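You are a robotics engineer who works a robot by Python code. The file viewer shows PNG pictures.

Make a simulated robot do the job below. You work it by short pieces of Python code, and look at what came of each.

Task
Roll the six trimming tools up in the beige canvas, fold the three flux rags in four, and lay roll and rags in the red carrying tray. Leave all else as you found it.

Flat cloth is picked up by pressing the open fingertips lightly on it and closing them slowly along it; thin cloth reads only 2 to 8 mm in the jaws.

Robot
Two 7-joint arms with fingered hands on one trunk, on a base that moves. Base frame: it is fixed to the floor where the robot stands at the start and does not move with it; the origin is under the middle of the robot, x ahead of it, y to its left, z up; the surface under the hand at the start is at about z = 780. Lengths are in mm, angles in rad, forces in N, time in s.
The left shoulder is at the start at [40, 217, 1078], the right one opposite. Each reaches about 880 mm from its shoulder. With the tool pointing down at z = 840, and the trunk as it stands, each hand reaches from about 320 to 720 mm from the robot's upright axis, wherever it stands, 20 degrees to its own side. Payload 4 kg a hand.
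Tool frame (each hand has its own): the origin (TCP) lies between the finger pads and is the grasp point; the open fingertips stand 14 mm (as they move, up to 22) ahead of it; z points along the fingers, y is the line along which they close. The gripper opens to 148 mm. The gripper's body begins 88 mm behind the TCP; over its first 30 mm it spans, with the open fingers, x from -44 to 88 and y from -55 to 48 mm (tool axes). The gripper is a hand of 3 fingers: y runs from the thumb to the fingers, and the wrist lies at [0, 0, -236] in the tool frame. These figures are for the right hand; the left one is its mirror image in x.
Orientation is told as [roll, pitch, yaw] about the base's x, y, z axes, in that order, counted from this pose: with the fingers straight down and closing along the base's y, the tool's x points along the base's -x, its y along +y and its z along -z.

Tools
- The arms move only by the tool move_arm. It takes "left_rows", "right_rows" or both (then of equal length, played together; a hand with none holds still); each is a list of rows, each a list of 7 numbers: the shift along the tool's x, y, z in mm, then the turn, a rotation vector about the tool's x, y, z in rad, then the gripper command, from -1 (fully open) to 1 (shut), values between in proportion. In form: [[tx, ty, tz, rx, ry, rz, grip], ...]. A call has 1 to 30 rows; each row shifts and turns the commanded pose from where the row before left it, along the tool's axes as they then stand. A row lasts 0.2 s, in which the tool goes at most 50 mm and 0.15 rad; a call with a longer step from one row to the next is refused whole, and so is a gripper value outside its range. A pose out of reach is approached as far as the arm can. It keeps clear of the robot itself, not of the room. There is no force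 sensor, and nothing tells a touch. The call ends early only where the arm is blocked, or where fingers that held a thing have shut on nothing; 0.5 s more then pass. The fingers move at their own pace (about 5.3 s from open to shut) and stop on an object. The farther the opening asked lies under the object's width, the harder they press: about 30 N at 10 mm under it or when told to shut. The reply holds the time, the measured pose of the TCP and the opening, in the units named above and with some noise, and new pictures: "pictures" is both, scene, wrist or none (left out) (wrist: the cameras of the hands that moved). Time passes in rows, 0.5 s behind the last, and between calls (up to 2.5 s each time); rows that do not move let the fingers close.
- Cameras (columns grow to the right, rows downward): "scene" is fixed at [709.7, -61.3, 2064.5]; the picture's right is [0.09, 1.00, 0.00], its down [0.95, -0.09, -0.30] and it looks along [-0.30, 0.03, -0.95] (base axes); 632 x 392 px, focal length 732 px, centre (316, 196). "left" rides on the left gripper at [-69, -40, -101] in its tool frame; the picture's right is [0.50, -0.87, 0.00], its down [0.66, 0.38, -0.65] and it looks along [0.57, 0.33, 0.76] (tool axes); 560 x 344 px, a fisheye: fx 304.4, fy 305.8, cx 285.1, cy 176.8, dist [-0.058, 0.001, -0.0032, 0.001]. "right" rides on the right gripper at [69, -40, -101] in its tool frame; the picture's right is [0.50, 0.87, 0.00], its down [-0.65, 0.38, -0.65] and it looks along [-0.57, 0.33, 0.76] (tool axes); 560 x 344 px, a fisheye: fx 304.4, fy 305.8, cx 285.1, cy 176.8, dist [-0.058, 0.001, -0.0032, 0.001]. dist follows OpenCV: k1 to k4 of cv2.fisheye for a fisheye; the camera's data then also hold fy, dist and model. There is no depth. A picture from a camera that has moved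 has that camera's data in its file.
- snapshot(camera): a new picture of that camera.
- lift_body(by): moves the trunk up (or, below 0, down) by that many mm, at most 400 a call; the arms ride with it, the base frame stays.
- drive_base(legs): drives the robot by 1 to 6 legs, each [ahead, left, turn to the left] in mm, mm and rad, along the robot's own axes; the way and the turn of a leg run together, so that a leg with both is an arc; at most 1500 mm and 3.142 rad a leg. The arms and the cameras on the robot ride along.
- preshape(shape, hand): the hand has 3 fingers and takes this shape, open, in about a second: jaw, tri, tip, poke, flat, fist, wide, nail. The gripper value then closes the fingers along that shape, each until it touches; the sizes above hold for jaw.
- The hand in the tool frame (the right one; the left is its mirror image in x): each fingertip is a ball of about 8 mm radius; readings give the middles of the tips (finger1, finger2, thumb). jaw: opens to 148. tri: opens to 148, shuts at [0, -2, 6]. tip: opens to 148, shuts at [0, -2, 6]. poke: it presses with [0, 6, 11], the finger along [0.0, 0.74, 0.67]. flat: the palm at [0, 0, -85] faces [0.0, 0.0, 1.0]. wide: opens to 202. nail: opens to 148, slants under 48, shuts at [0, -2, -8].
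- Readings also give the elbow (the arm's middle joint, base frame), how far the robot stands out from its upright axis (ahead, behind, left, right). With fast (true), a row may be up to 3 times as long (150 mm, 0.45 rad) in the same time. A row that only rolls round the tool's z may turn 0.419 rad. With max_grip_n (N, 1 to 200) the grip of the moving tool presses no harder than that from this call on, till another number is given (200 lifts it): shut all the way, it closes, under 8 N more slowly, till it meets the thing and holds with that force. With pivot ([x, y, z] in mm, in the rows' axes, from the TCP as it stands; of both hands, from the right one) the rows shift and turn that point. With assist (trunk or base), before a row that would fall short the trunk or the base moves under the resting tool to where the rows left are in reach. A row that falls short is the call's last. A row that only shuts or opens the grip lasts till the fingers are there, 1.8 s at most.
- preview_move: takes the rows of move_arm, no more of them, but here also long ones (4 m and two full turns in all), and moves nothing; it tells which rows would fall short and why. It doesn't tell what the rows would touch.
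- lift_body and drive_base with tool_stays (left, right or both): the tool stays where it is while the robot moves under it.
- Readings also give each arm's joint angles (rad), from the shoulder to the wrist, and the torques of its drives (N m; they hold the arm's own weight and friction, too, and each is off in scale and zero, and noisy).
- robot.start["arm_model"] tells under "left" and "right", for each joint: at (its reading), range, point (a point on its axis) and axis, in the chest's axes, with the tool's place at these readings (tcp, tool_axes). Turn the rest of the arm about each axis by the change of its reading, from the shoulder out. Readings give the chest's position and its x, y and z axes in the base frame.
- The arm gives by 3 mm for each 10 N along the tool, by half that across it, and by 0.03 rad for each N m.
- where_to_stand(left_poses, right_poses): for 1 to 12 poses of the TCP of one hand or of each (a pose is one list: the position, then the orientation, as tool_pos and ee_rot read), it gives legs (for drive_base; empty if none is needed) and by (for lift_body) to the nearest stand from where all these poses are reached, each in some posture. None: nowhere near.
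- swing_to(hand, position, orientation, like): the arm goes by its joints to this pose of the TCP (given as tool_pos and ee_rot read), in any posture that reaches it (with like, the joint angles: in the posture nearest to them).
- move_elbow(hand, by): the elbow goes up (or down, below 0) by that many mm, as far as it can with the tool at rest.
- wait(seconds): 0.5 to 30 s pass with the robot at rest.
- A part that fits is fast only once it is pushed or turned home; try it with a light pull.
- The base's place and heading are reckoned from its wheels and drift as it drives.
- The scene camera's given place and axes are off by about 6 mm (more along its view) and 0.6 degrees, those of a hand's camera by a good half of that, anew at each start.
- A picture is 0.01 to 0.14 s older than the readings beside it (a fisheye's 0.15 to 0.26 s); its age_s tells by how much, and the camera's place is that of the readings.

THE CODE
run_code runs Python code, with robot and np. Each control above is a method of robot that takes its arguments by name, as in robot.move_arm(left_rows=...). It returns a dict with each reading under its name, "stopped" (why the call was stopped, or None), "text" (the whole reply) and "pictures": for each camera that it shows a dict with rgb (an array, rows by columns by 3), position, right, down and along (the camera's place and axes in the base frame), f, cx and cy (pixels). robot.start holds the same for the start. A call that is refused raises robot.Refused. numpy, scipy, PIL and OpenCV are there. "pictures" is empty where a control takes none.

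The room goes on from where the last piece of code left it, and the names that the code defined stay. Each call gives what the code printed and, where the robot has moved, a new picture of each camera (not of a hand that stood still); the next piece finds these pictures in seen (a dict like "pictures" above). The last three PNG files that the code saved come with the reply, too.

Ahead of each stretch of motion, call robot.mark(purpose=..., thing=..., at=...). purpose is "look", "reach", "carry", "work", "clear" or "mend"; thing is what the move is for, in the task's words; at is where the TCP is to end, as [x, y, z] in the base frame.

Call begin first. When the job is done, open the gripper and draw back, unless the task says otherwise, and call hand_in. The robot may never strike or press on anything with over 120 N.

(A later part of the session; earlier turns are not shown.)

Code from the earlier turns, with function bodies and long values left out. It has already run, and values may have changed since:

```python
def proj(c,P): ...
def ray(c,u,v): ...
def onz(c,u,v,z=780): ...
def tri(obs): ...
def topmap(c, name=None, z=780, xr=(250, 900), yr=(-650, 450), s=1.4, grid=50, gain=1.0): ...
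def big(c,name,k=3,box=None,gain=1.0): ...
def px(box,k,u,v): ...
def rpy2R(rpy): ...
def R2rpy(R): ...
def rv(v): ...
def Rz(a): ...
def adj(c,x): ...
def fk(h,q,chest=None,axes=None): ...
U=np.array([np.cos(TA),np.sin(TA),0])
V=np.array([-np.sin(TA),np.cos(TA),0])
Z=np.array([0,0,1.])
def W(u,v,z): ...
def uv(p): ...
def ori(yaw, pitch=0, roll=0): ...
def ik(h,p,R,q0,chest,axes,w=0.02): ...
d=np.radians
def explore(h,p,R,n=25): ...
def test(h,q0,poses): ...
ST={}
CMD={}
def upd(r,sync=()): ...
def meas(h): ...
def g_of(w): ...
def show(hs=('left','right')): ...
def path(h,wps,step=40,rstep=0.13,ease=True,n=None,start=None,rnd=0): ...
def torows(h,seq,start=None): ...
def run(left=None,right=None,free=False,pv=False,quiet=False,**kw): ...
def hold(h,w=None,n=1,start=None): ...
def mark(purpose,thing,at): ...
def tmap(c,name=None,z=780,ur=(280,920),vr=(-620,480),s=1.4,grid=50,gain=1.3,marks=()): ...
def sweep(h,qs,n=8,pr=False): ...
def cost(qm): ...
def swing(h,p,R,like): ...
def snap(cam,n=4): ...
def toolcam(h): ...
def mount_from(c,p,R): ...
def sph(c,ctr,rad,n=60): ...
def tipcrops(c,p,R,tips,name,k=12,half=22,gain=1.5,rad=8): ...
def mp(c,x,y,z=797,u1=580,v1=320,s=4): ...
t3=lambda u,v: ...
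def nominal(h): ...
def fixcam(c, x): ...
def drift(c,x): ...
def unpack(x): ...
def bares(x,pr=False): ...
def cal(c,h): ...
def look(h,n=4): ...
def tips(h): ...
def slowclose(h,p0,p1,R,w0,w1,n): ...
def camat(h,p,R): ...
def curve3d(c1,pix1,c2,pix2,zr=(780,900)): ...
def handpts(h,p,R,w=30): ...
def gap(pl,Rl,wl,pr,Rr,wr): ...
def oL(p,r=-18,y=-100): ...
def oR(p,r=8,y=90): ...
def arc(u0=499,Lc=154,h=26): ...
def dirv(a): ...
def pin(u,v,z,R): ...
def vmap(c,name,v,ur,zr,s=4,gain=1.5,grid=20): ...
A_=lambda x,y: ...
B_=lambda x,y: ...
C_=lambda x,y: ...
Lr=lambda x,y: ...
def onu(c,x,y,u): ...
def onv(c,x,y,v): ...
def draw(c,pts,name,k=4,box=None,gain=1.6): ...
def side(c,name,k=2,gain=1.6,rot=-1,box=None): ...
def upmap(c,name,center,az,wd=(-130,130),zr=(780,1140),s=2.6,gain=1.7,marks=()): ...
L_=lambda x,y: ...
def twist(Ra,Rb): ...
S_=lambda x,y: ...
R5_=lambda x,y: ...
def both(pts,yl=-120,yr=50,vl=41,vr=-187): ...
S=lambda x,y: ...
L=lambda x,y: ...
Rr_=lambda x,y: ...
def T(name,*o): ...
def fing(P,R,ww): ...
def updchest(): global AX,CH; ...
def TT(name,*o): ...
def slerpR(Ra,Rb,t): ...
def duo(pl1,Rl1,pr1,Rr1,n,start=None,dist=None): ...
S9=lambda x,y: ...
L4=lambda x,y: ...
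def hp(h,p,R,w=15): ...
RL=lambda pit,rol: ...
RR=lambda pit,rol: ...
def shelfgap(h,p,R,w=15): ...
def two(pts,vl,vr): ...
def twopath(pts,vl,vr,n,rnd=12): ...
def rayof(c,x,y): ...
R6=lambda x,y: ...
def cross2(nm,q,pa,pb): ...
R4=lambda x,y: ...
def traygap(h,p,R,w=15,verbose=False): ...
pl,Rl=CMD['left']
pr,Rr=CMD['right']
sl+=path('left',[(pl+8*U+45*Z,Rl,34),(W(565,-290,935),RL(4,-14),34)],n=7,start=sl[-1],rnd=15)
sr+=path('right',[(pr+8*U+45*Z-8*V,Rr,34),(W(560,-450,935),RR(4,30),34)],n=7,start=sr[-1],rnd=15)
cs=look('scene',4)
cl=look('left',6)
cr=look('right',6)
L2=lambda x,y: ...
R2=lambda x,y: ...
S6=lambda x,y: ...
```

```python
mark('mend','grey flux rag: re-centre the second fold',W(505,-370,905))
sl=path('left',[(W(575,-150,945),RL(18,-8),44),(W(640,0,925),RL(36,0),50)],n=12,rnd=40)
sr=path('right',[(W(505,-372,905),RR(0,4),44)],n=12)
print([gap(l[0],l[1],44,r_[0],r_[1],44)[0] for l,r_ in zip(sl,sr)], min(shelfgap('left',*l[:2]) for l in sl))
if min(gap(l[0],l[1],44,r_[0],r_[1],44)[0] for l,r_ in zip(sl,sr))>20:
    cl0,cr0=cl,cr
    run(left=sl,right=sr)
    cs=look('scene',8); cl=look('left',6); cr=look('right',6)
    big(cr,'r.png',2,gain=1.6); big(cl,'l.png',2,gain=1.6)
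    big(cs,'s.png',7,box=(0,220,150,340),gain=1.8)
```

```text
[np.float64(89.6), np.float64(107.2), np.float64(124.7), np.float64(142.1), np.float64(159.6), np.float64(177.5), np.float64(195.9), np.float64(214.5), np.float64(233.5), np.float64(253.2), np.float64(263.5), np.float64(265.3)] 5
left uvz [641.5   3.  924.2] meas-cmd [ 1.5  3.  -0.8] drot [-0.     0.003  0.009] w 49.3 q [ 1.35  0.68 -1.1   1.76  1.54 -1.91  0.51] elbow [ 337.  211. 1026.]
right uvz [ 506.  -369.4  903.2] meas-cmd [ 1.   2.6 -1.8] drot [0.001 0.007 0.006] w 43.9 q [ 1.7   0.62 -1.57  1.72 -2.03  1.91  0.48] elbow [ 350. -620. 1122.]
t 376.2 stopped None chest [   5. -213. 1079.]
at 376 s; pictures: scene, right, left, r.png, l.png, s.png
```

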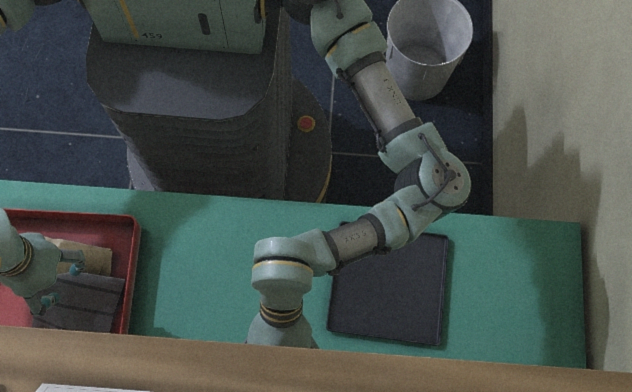

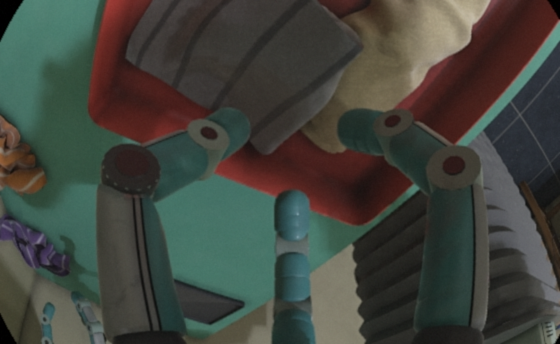

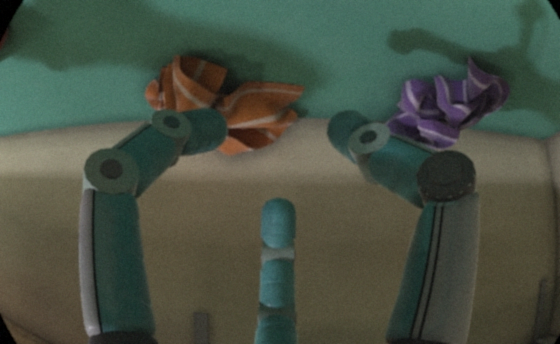

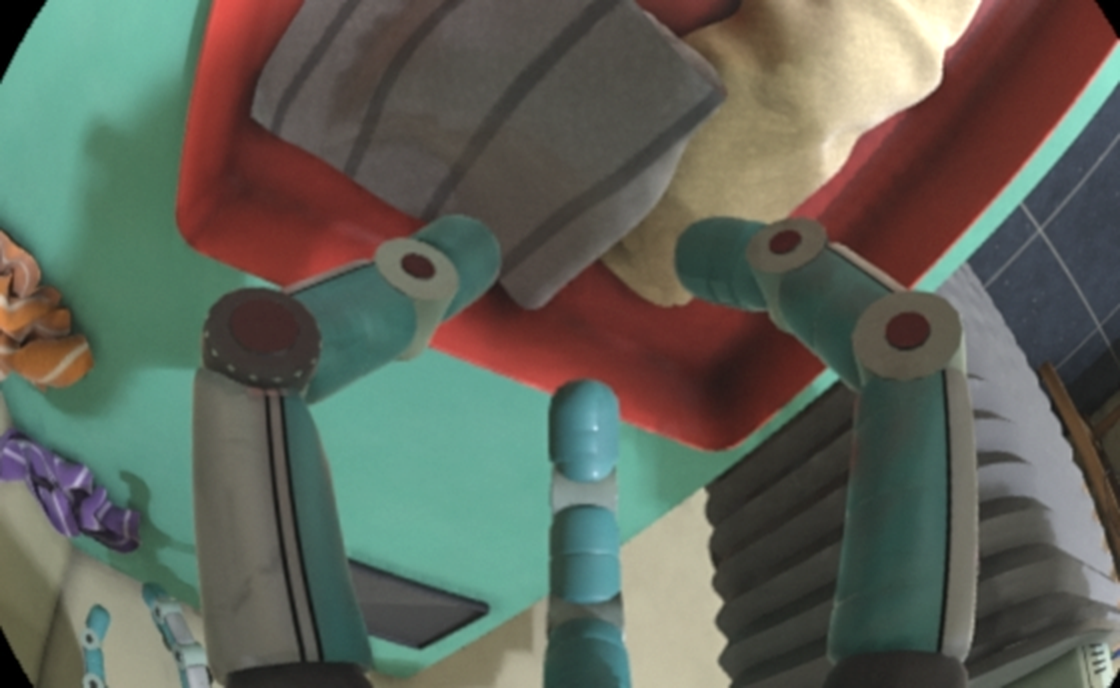

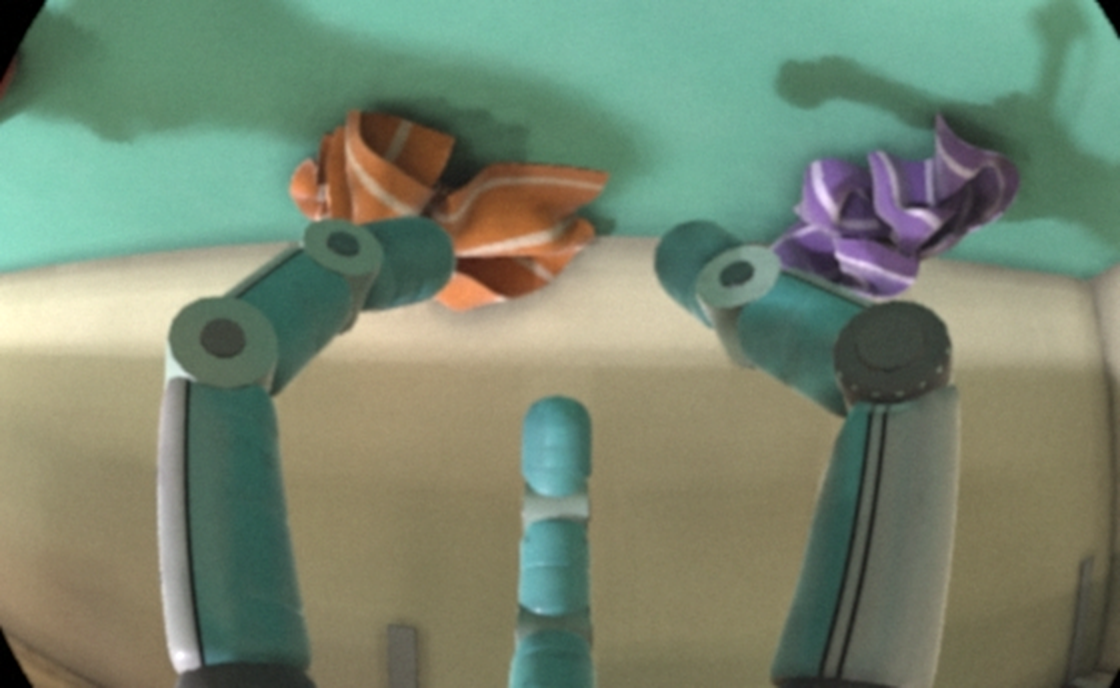

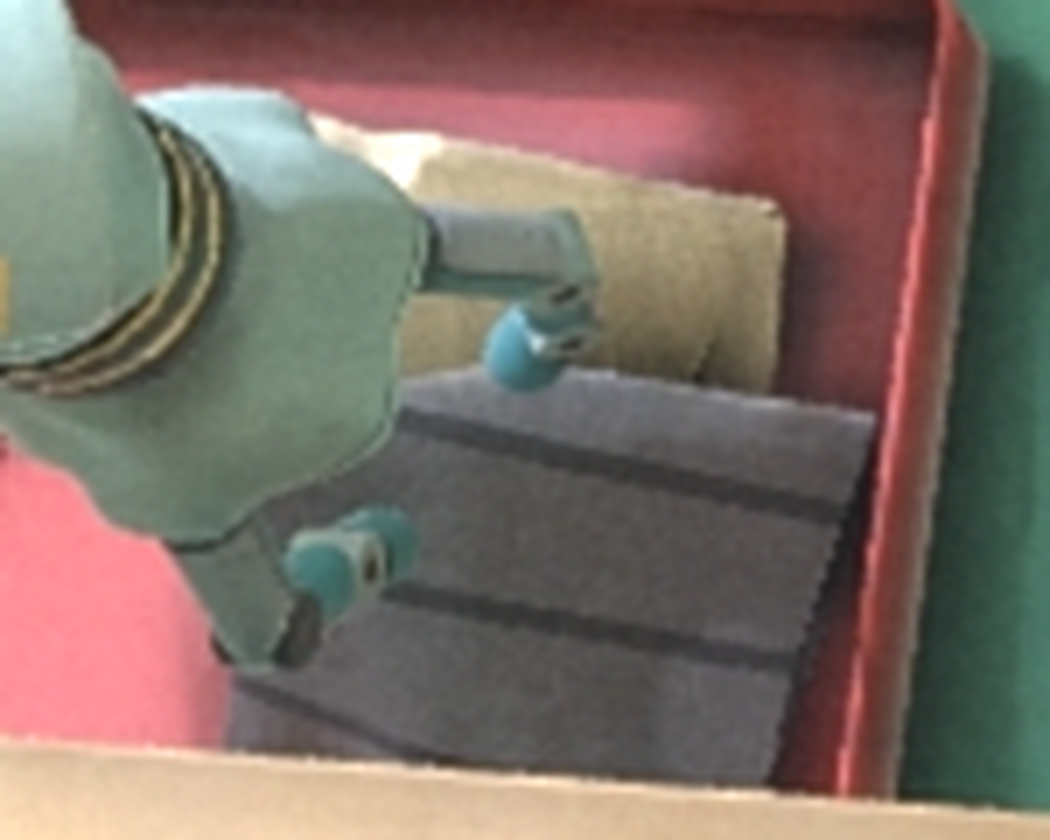

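```python
def c3(ca,pa,cb,pb,zr=(780,900)):
    """for each pixel of view a, the point on its ray whose image in b lies nearest to polyline pb"""
    pb=np.array(pb,float); out=[]
    for x,y in pa:
        best=None
        for z_ in np.arange(zr[0],zr[1],0.5):
            P_=onz(ca,x,y,z_); q=np.array(proj(cb,P_))[:2]
            a_=pb[:-1]; b_=pb[1:]; t=np.clip(((q-a_)*(b_-a_)).sum(1)/((b_-a_)**2).sum(1),0,1)
            e=np.linalg.norm(a_+t[:,None]*(b_-a_)-q,axis=1).min()
            if best is None or e<best[0]: best=(e,P_)
        out.append(best[1]); print('   ',np.round(uv(best[1])),round(best[0],1))
    return out
s7=lambda x,y:(x/7-0.5,220+y/7-0.5); r2=lambda x,y:(x/2-0.5,y/2-0.5)
print('s4'); c3(cs,[s7(*p) for p in [(830,508),(740,490),(650,472),(560,452),(480,435),(405,420)]],cr,[r2(*p) for p in [(500,275),(530,243),(575,208),(620,175),(670,138),(720,92)]])
print('s3'); c3(cs,[s7(*p) for p in [(790,662),(700,648),(600,625),(500,608),(400,595)]],cr,[r2(*p) for p in [(430,215),(455,175),(490,125),(530,78),(570,35),(610,0)]])
print('edge'); c3(cs,[s7(*p) for p in [(870,415),(780,398),(680,380),(580,366),(480,368),(410,378)]],cr,[r2(*p) for p in [(530,310),(570,280),(610,250),(650,205),(685,150),(722,100)]])
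tmap(cr,'t.png',z=825,ur=(400,660),vr=(-480,-250),s=4,grid=20,gain=2.0)
```

```text
s4
    [ 498. -297.  780.] 0.1
    [ 497. -318.  789.] 0.0
    [ 496. -338.  800.] 0.0
    [ 494. -357.  811.] 0.1
    [ 493. -374.  821.] 0.1
    [ 492. -390.  830.] 0.1
s3
    [ 538. -299.  788.] 4.7
    [ 540. -315.  811.] 4.8
    [ 532. -350.  780.] 6.2
    [ 529. -376.  780.] 4.0
    [ 529. -399.  786.] 0.0
edge
    [ 474. -291.  781.] 0.1
    [ 473. -312.  790.] 0.1
    [ 471. -335.  796.] 0.0
    [ 468. -364.  788.] 0.0
    [ 471. -387.  792.] 0.0
    [ 479. -398.  810.] 0.0
at 376 s; pictures: t.png
```

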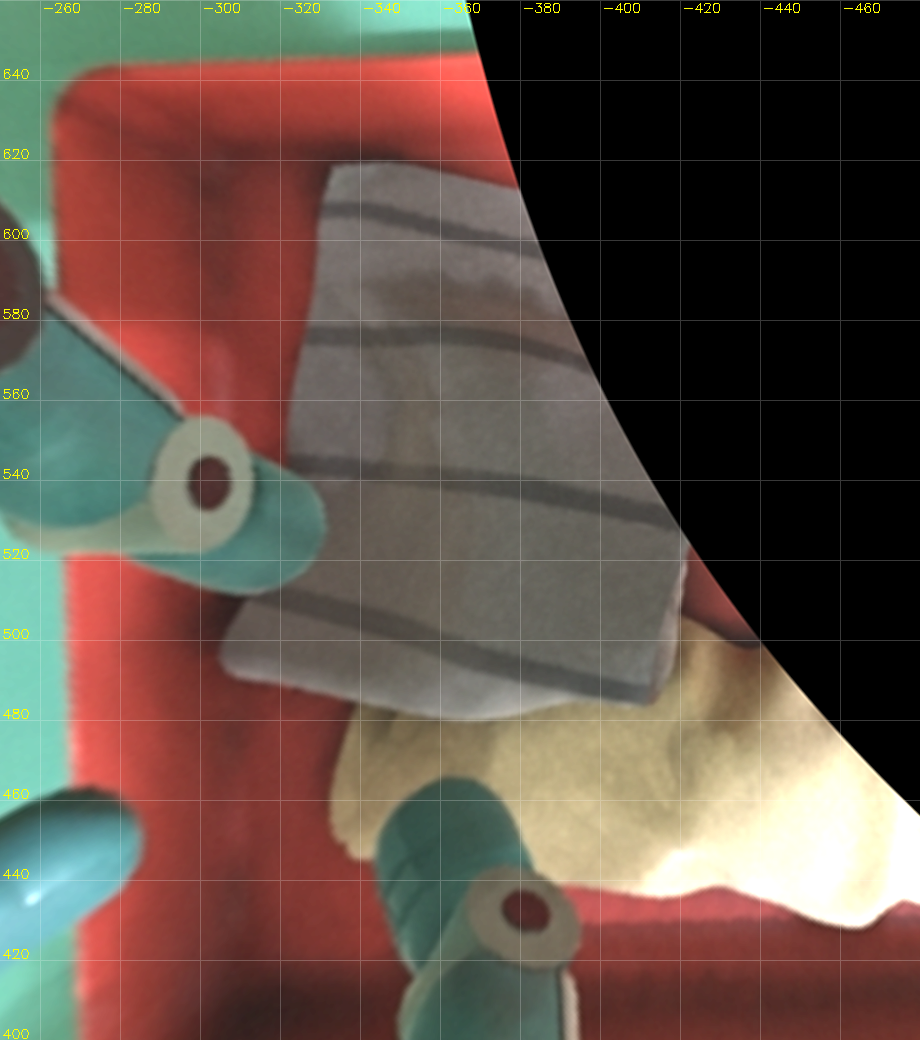

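```python
sc=lambda x,y:(cs,*s7(x,y)); rc=lambda x,y:(cr,*r2(x,y)); rc0=lambda x,y:(cr0,*r2(x,y)); lc0=lambda x,y:(cl0,*r2(x,y))
TT('s3 left',rc(428,218),lc0(634,42)); TT('s3 left sc',sc(793,662),lc0(634,42)); TT('s2 left',rc(346,177),lc0(619,124));TT('s1 left',rc(272,130),lc0(600,201))
TT('s4 left',sc(833,510),rc(498,277)); TT('fold left',sc(872,417),rc(530,308)); TT('fold left',rc0(645,268),rc(530,308))
TT('s4 right',rc(720,92),(cs,240/6-.5,200+458/6-.5))
big(cr0,'r0.png',8,box=(270,20,420,150),gain=2.2)
big(cr,'r.png',7,box=(210,0,390,170),gain=2.4)
```

```text
s3 left [ 542.9 -297.8  787.9] [0.7 0.7]
s3 left sc [ 540.  -295.3  800.7] [0.5 0.5]
s2 left [ 581.4 -301.5  789.3] [0.5 0.5]
s1 left [ 620.6 -308.1  789.1] [0. 0.]
s4 left [ 503.  -291.7  796.9] [1.8 1.8]
fold left [ 481.5 -284.8  798.3] [4.1 4.1]
fold left [ 486.3 -286.   799.8] [0.2 0.2]
s4 right [ 492. -416.  843.] [1.2 1.2]
at 376 s; pictures: r0.png, r.png
```

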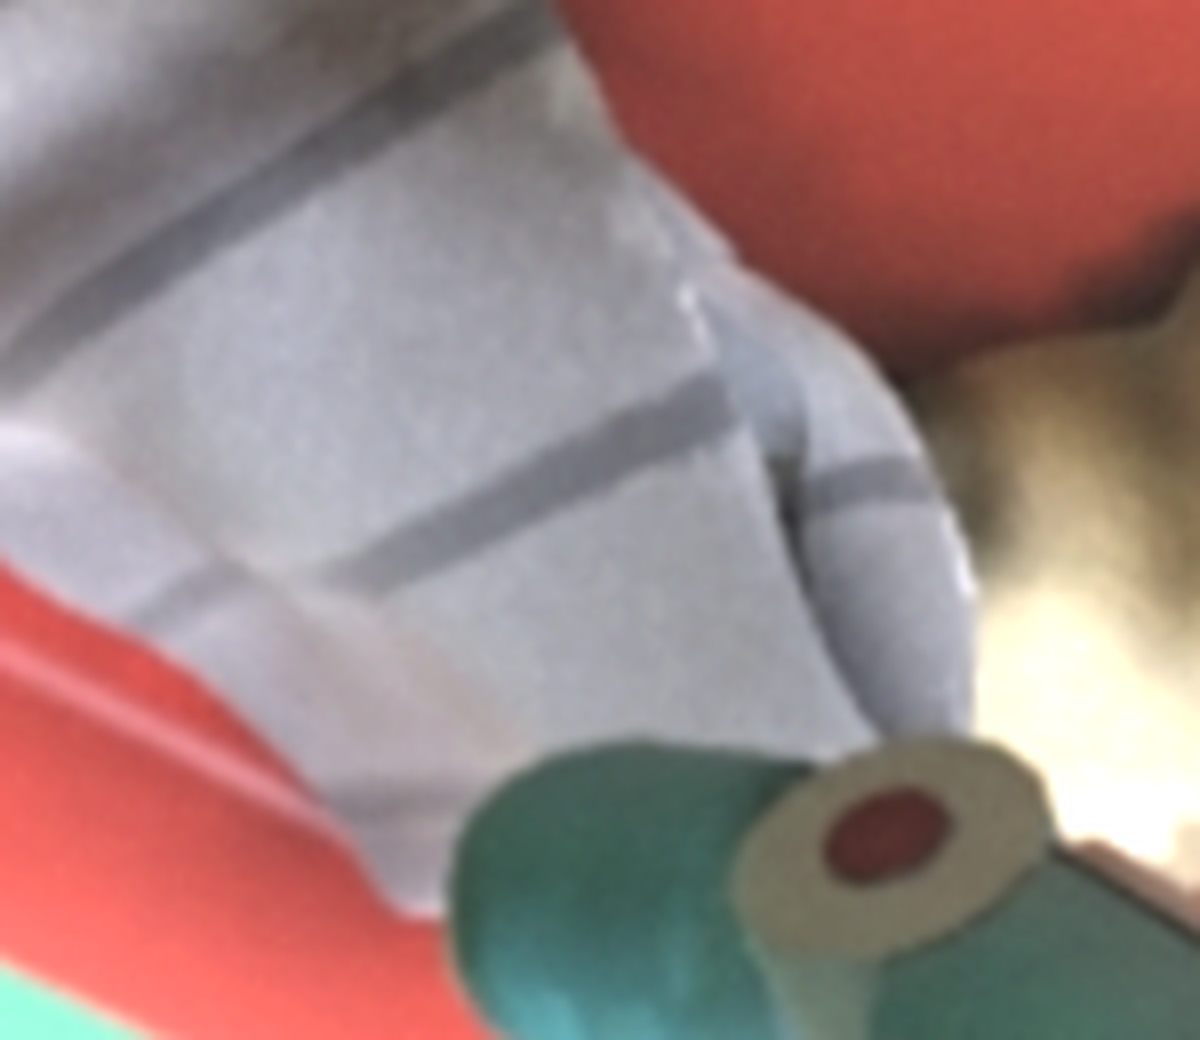

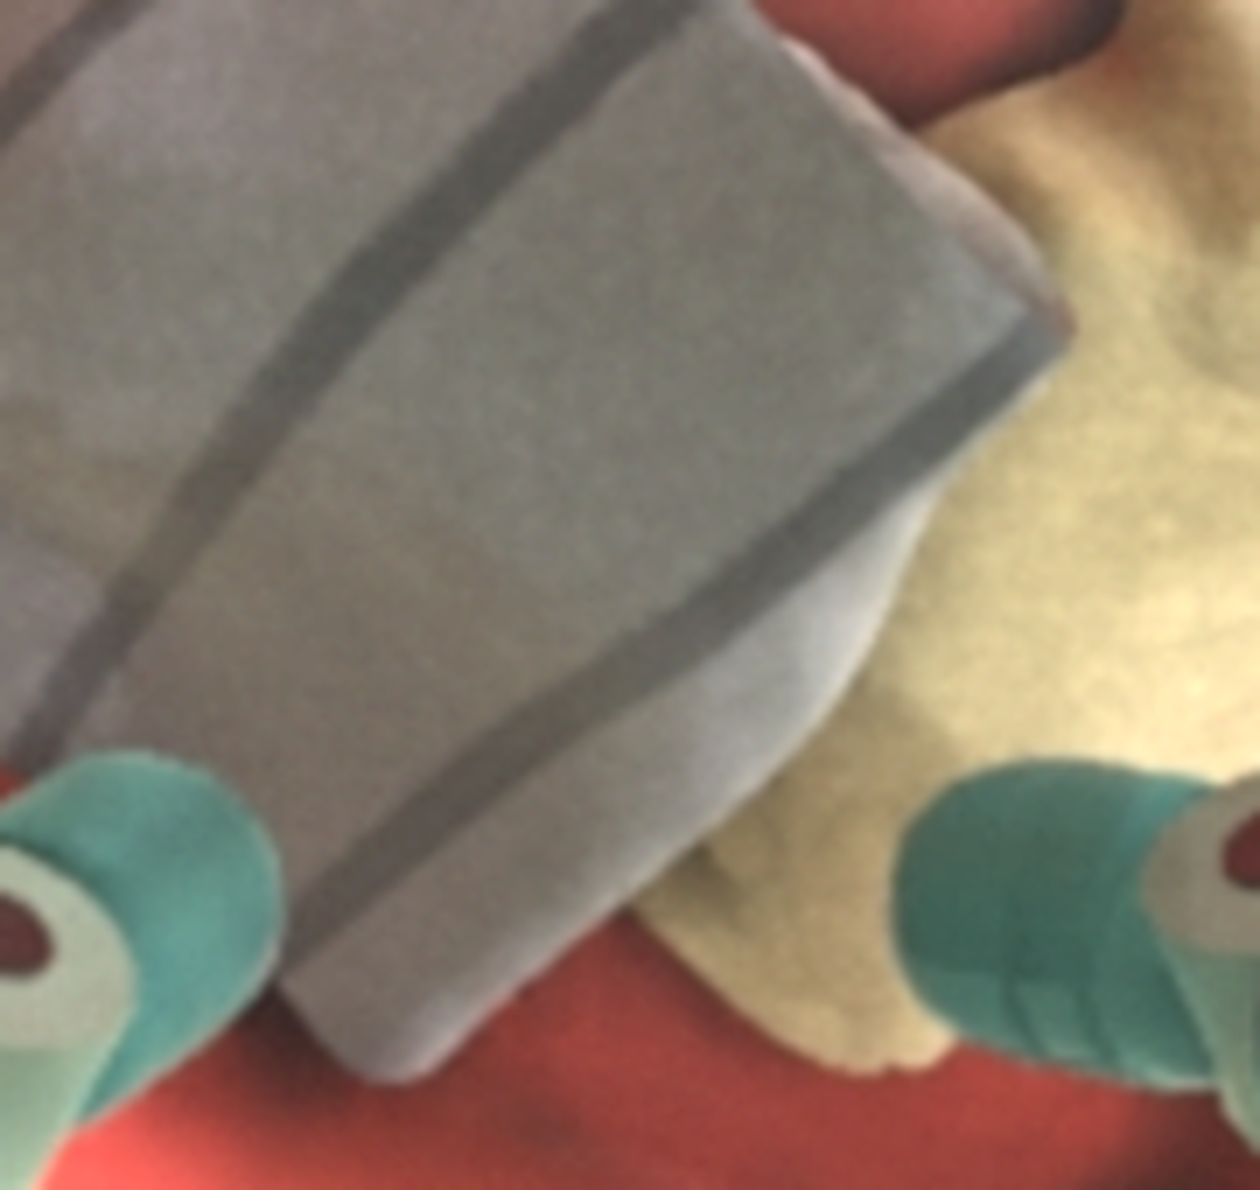

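```python
r7=lambda x,y:(210+x/7-0.5,y/7-0.5)
print('end edge'); c3(cs,[s7(*p) for p in [(784,220),(782,260),(779,300),(775,350),(771,390)]],cr,[r7(*p) for p in [(625,905),(680,960),(740,1012),(800,1052),(860,1073),(920,1068),(950,1045)]])
r6=lambda x,y:(cs,*s7(x,y))
TT('flap/fold cross',sc(700,380),(cr,*r7(700,850)))
TT('near dent',sc(440,140),rc(828,168))
TT('far bulge',(cs,190/6-.5,200+468/6-.5),rc(738,12))
tmap(cs,'t.png',z=815,ur=(380,580),vr=(-480,-250),s=4,grid=20,gain=2.2)
```

```text
end edge
    [ 428. -317.  792.] 0.1
    [ 439. -315.  796.] 0.1
    [ 449. -314.  796.] 0.1
    [ 461. -315.  790.] 0.2
    [ 470. -315.  786.] 0.8
flap/fold cross [ 469.9 -331.4  794. ] [0.6 0.6]
near dent [ 414.2 -408.   788.2] [2.1 2.1]
far bulge [ 493.4 -437.7  820.8] [2.7 2.7]
at 376 s; pictures: t.png
```

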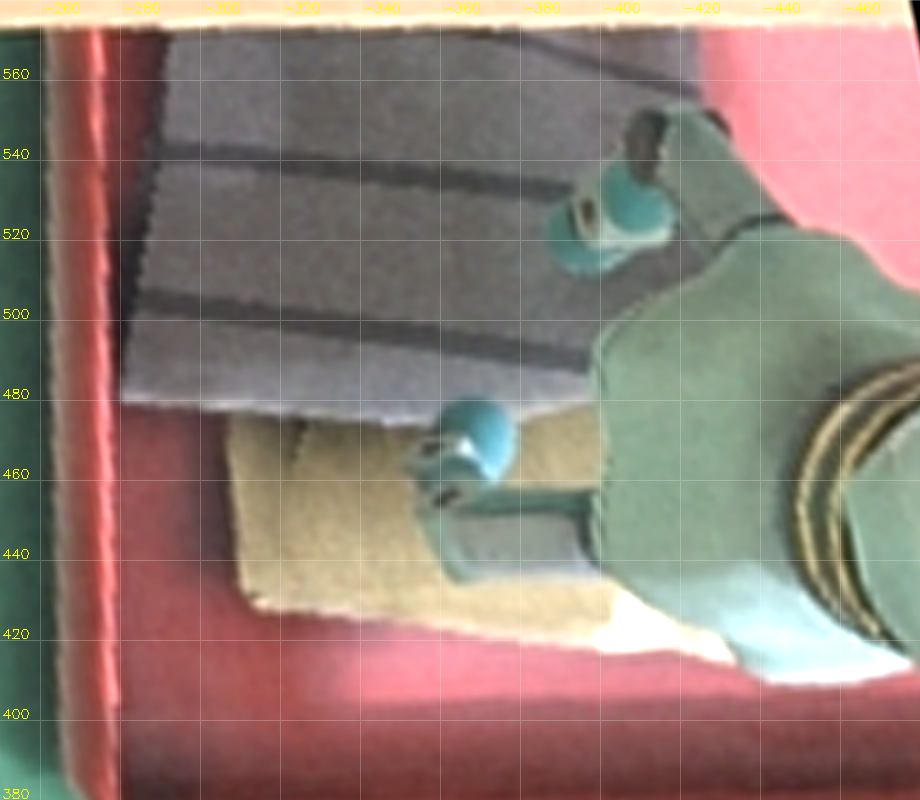

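```python
Rp=ori(d(90+3),d(0),d(-12))
p0=W(483,-346,820); p1=W(489,-346,820)
print(traygap('right',p0,Rp,54)); fing(p0,Rp,54)
mark('mend','grey flux rag: re-centre the second fold',p1)
sr=path('right',[(p0+25*Z+3*V,Rp,54),(p0,Rp,54)],n=7,rnd=8)
sr+=slowclose('right',p0,p1,Rp,54,0,9)
sr+=[sr[-1]]*2
run(right=sr,max_grip_n=20)
print(ST['right_fingertips'])
cs=look('scene',6); cr=look('right',6)
big(cr,'r.png',2,gain=2.0)
big(cs,'s.png',7,box=(0,220,150,340),gain=2.0)
```

```text
(14, 799)
   f1 [ 467. -378.  821.]
   f2 [ 464. -319.  808.]
   th [ 518. -345.  814.]
right uvz [ 489.7 -343.6  818. ] meas-cmd [ 0.7  2.4 -2. ] drot [0.006 0.005 0.004] w 16.0 q [ 1.65  0.42 -1.77  1.73 -2.22  1.94  0.62] elbow [ 384. -551. 1100.]
t 381.8 stopped None chest [   5. -212. 1079.]
[[4.7, 3.8, 1.4], [-4.8, 3.9, 0.9], [0.0, -11.2, 2.9]]
at 382 s; pictures: scene, right, r.png, s.png
```

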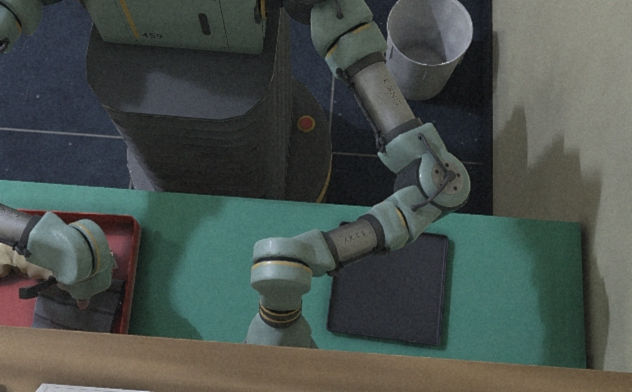

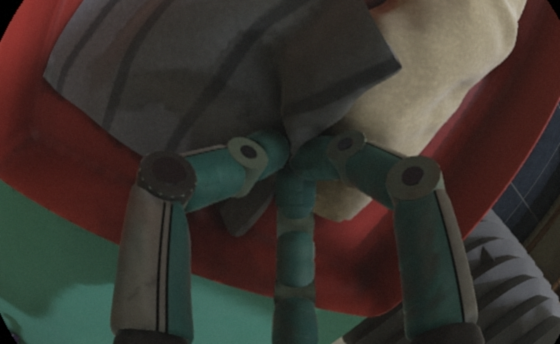

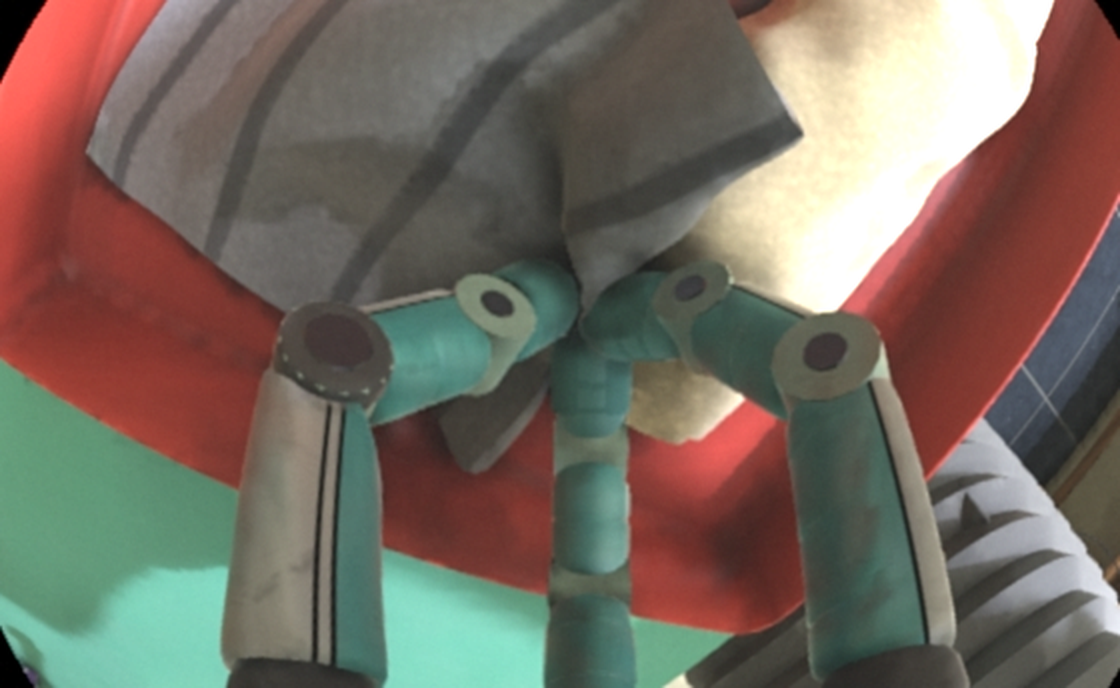

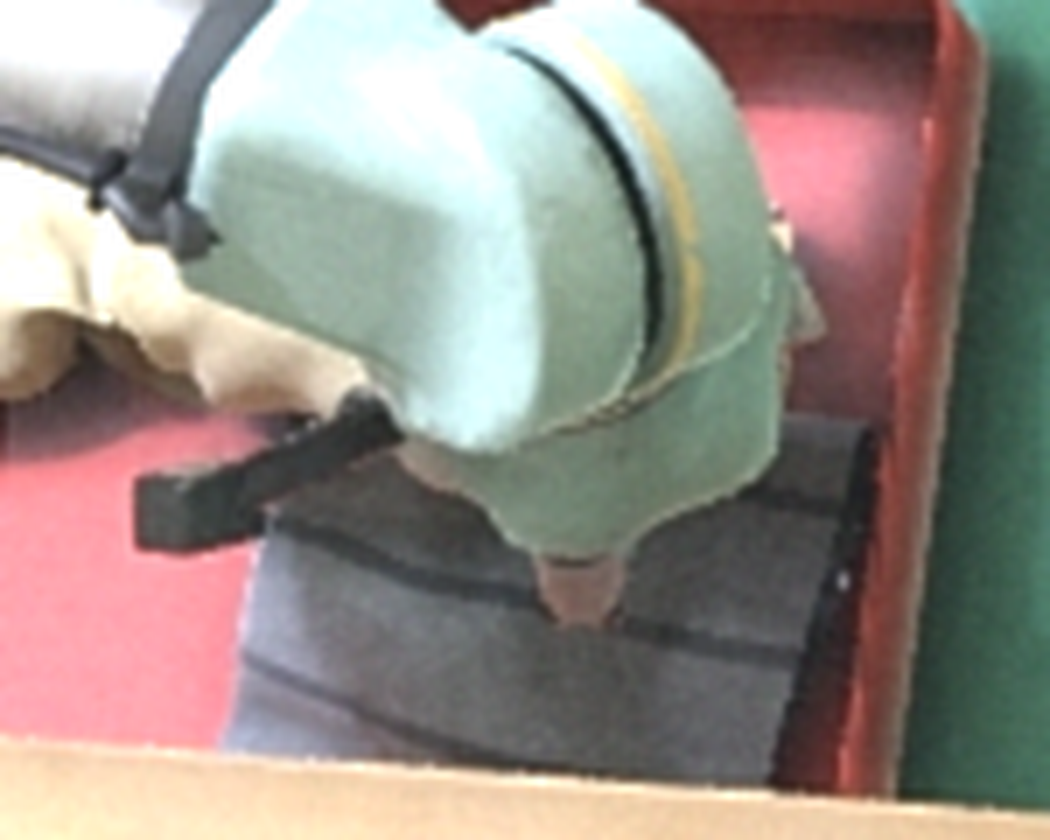

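```python
crA=cr
sr=path('right',[(W(490,-346,856),ori(d(93),0,d(-6)))],n=5)
run(right=sr)
print(ST['right_fingertips'])
cs=look('scene',6); cr=look('right',6)
big(cr,'r.png',2,gain=2.0)
big(cs,'s.png',7,box=(0,220,150,340),gain=2.0)
tmap(cr,'t.png',z=790,ur=(440,680),vr=(-480,-250),s=4,grid=20,gain=2.2)
```

```text
right uvz [ 491.1 -344.6  853.6] meas-cmd [ 1.1  1.4 -2.4] drot [0.    0.006 0.004] w 16.0 q [ 1.68  0.49 -1.69  1.76 -2.14  1.93  0.58] elbow [ 374. -575. 1113.]
t 383.3 stopped None chest [   5. -212. 1079.]
[[4.7, 3.8, 1.4], [-4.8, 3.9, 0.9], [0.0, -11.2, 2.9]]
at 383 s; pictures: scene, right, r.png, s.png, t.png
```

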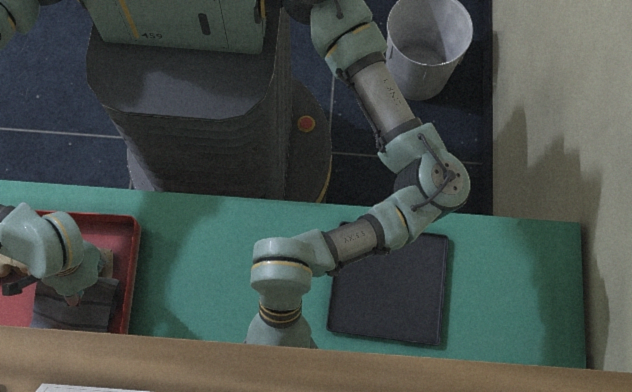

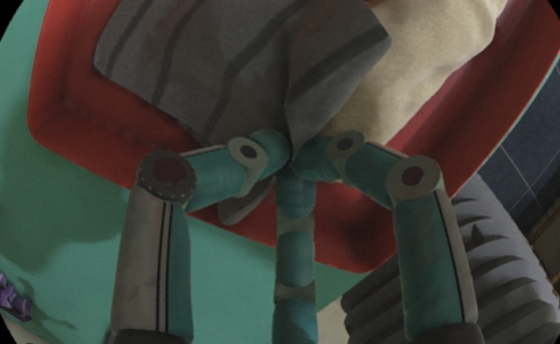

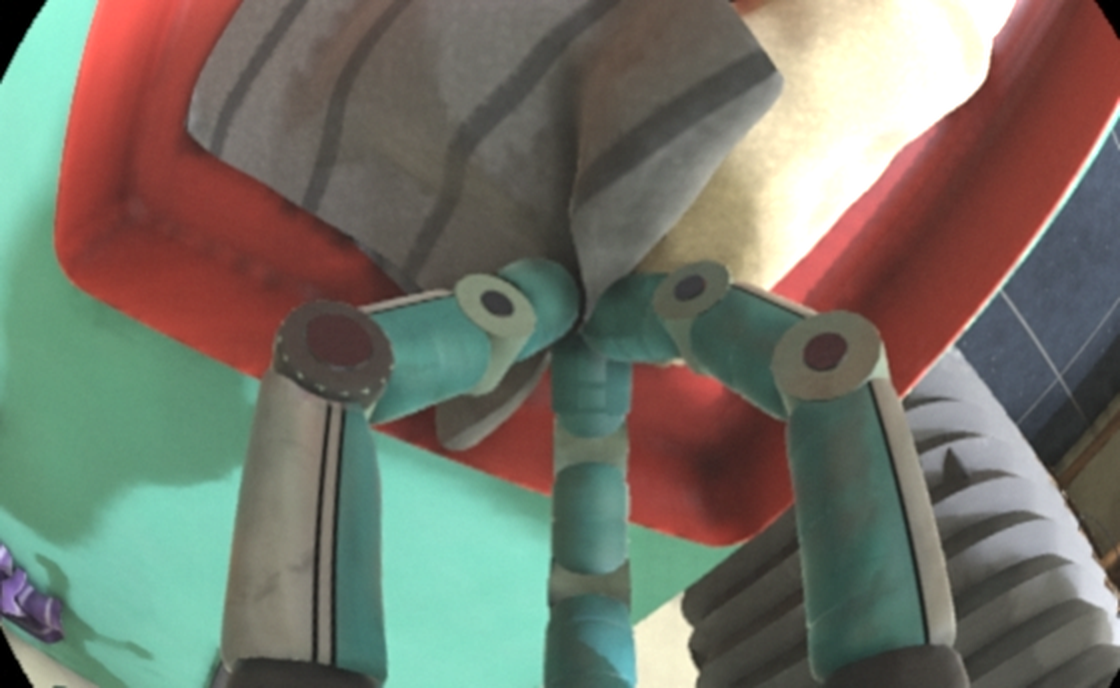

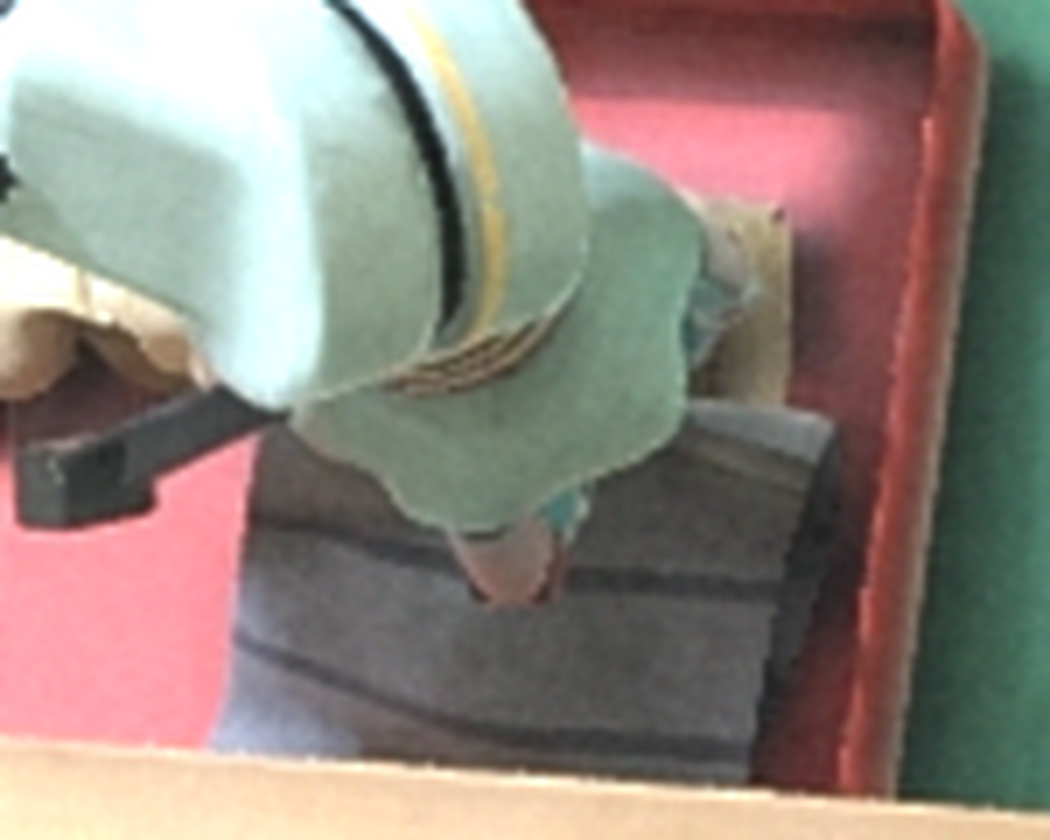

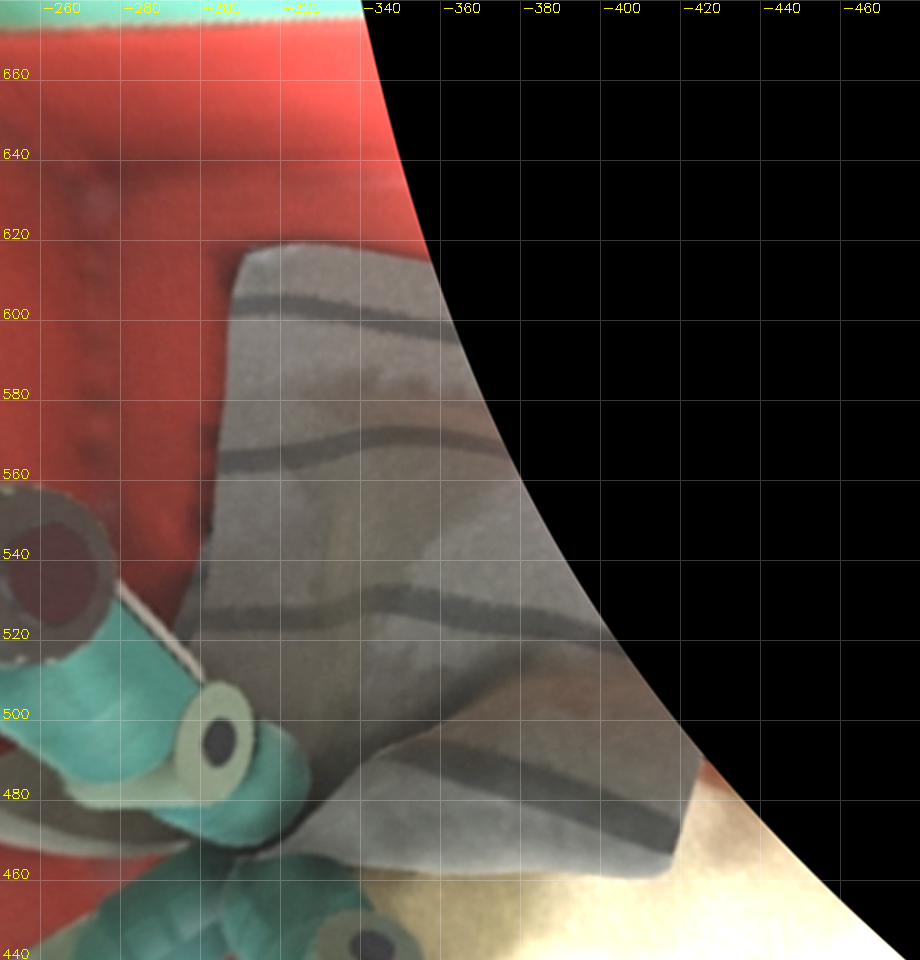

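```python
Rq=ori(d(92),d(4),d(-3))
print(traygap('right',W(528,-350,807),Rq,15))
sr=path('right',[(W(492,-347,824),Rq),(W(508,-349,812),Rq),(W(530,-350,807),Rq)],n=10,rnd=6)
run(right=sr)
print(ST['right_fingertips'])
cs=look('scene',6); cr=look('right',6)
big(cr,'r.png',2,gain=2.0)
big(cs,'s.png',7,box=(0,220,150,340),gain=2.0)
tmap(cr,'t.png',z=790,ur=(440,680),vr=(-480,-250),s=4,grid=20,gain=2.2)
```

```text
(24, 791)
right uvz [ 530.7 -348.1  806.5] meas-cmd [ 0.7  1.9 -0.5] drot [0.004 0.009 0.006] w 15.8 q [ 1.57  0.5  -1.69  1.66 -2.21  1.78  0.57] elbow [ 374. -578. 1077.]
t 385.8 stopped None chest [   4. -212. 1079.]
[[4.7, 3.8, 1.4], [-4.8, 3.9, 0.9], [0.1, -10.5, 4.3]]
at 386 s; pictures: scene, right, r.png, s.png, t.png
```

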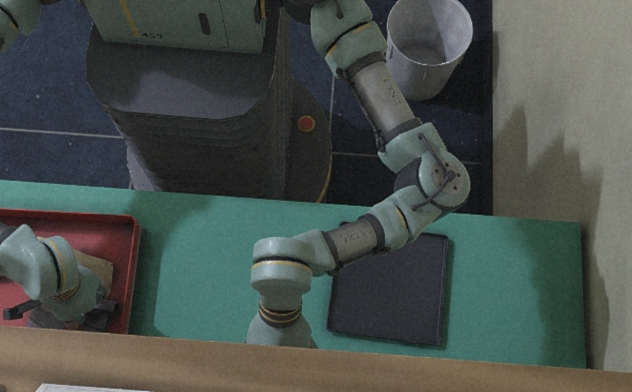

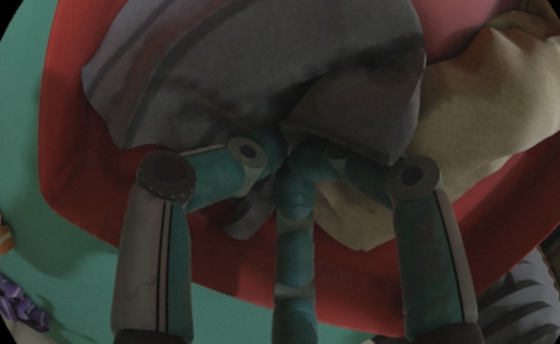

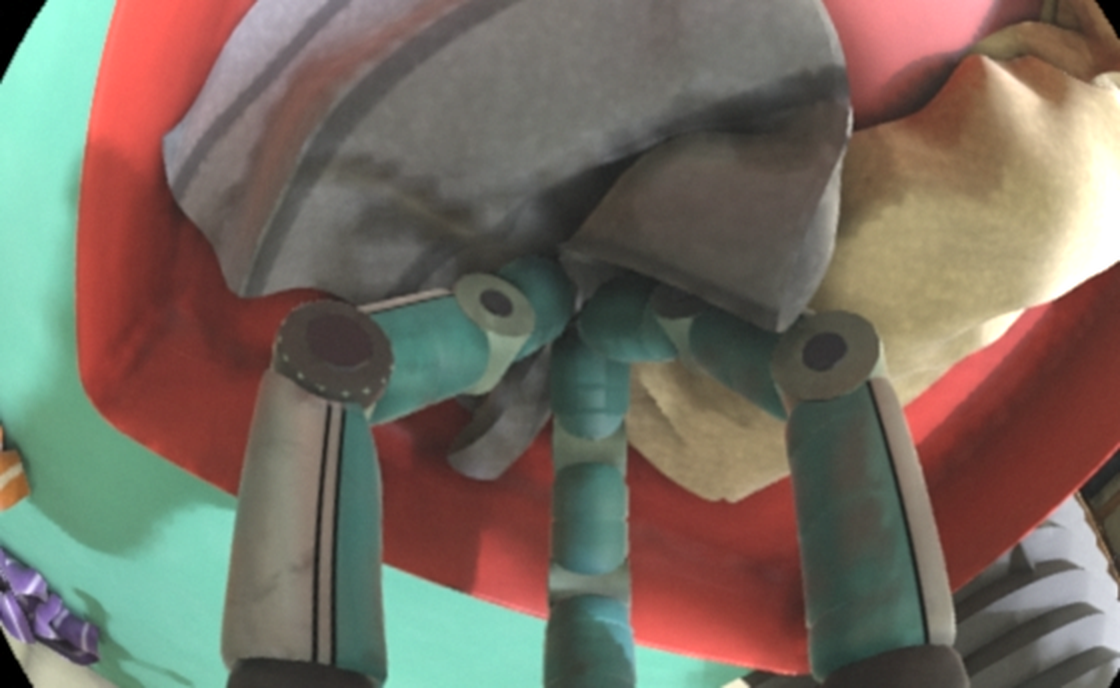

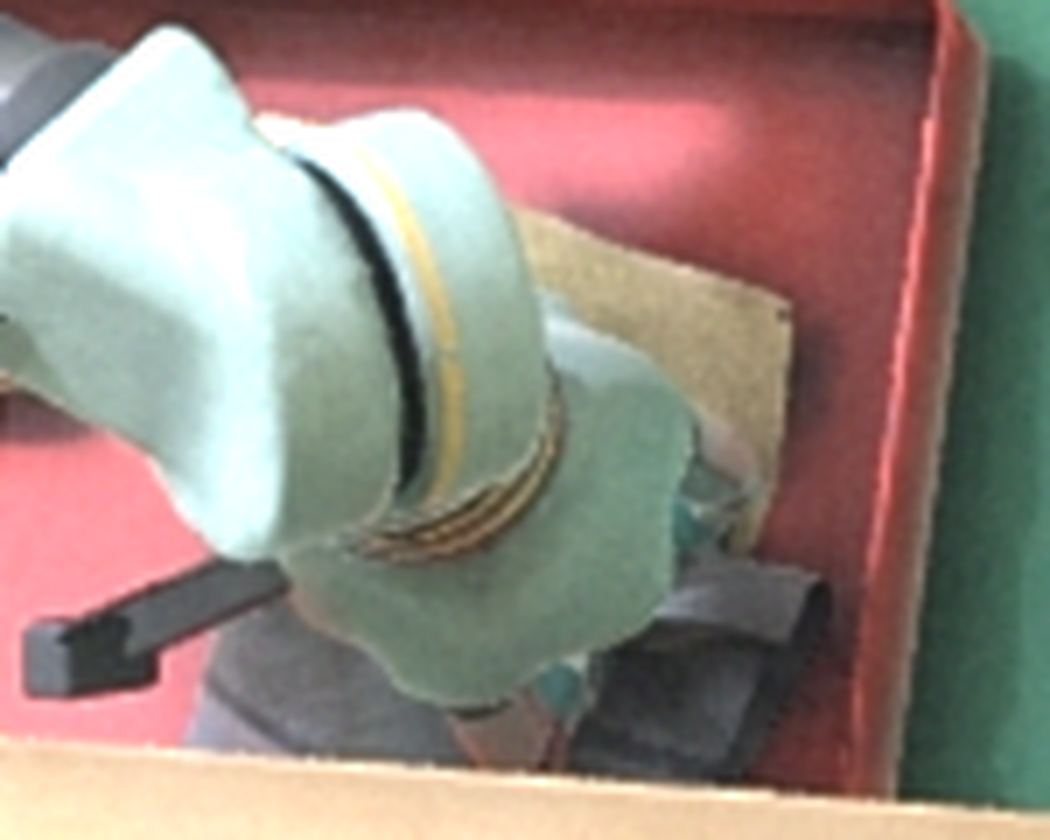

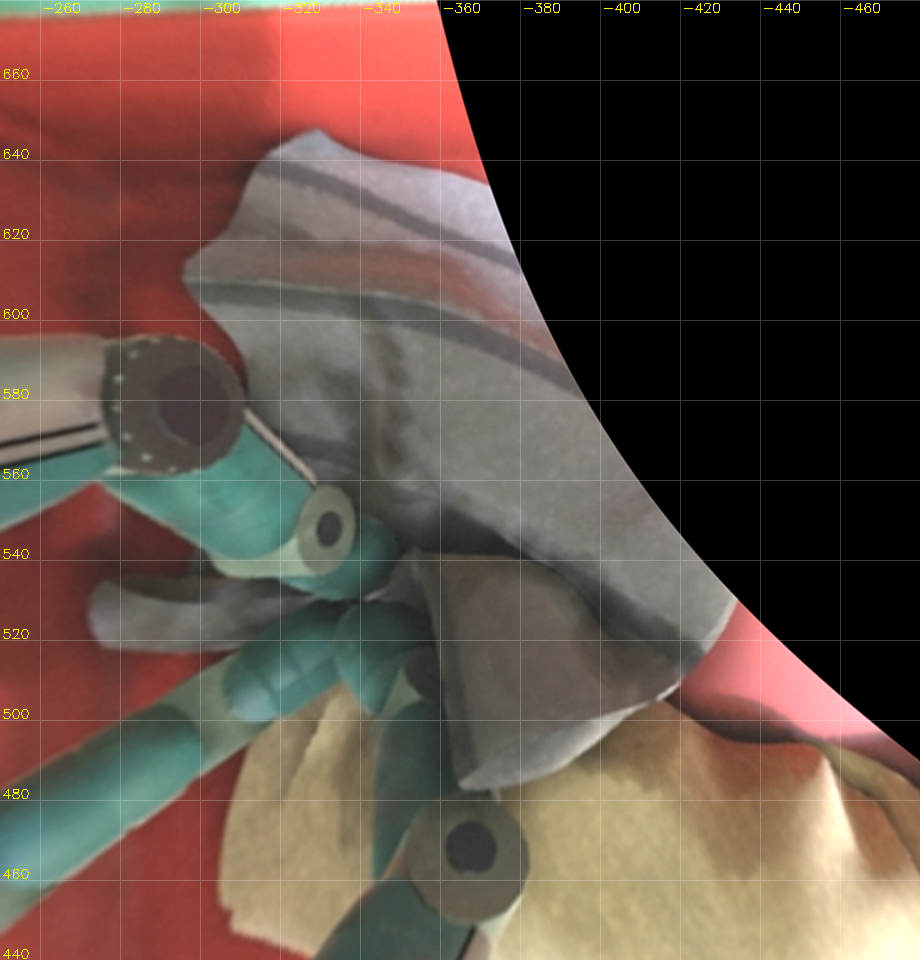

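```python
pr,Rr=CMD['right']
mark('clear','grey flux rag',W(510,-375,915))
sr=slowclose('right',pr,pr+8*Z-6*U,Rr,14,36,4); sr+=[sr[-1]]
sr+=path('right',[(pr+45*Z-10*U,Rr,36),(W(515,-385,915),RR(0,14),44)],n=7,start=sr[-1],rnd=15)
run(right=sr)
cs=look('scene',8); cr=look('right',6)
big(cr,'r.png',2,gain=2.0)
big(cs,'s.png',7,box=(0,220,150,340),gain=2.0)
tmap(cr,'t.png',z=795,ur=(420,680),vr=(-480,-250),s=4,grid=20,gain=2.2)
```

```text
right uvz [ 516.6 -383.3  912.3] meas-cmd [ 1.6  1.7 -2.7] drot [0.005 0.006 0.005] w 42.8 q [ 1.65  0.72 -1.49  1.68 -1.92  1.81  0.39] elbow [ 331. -649. 1106.]
t 389.5 stopped None chest [   5. -213. 1079.]
at 389 s; pictures: scene, right, r.png, s.png, t.png
```

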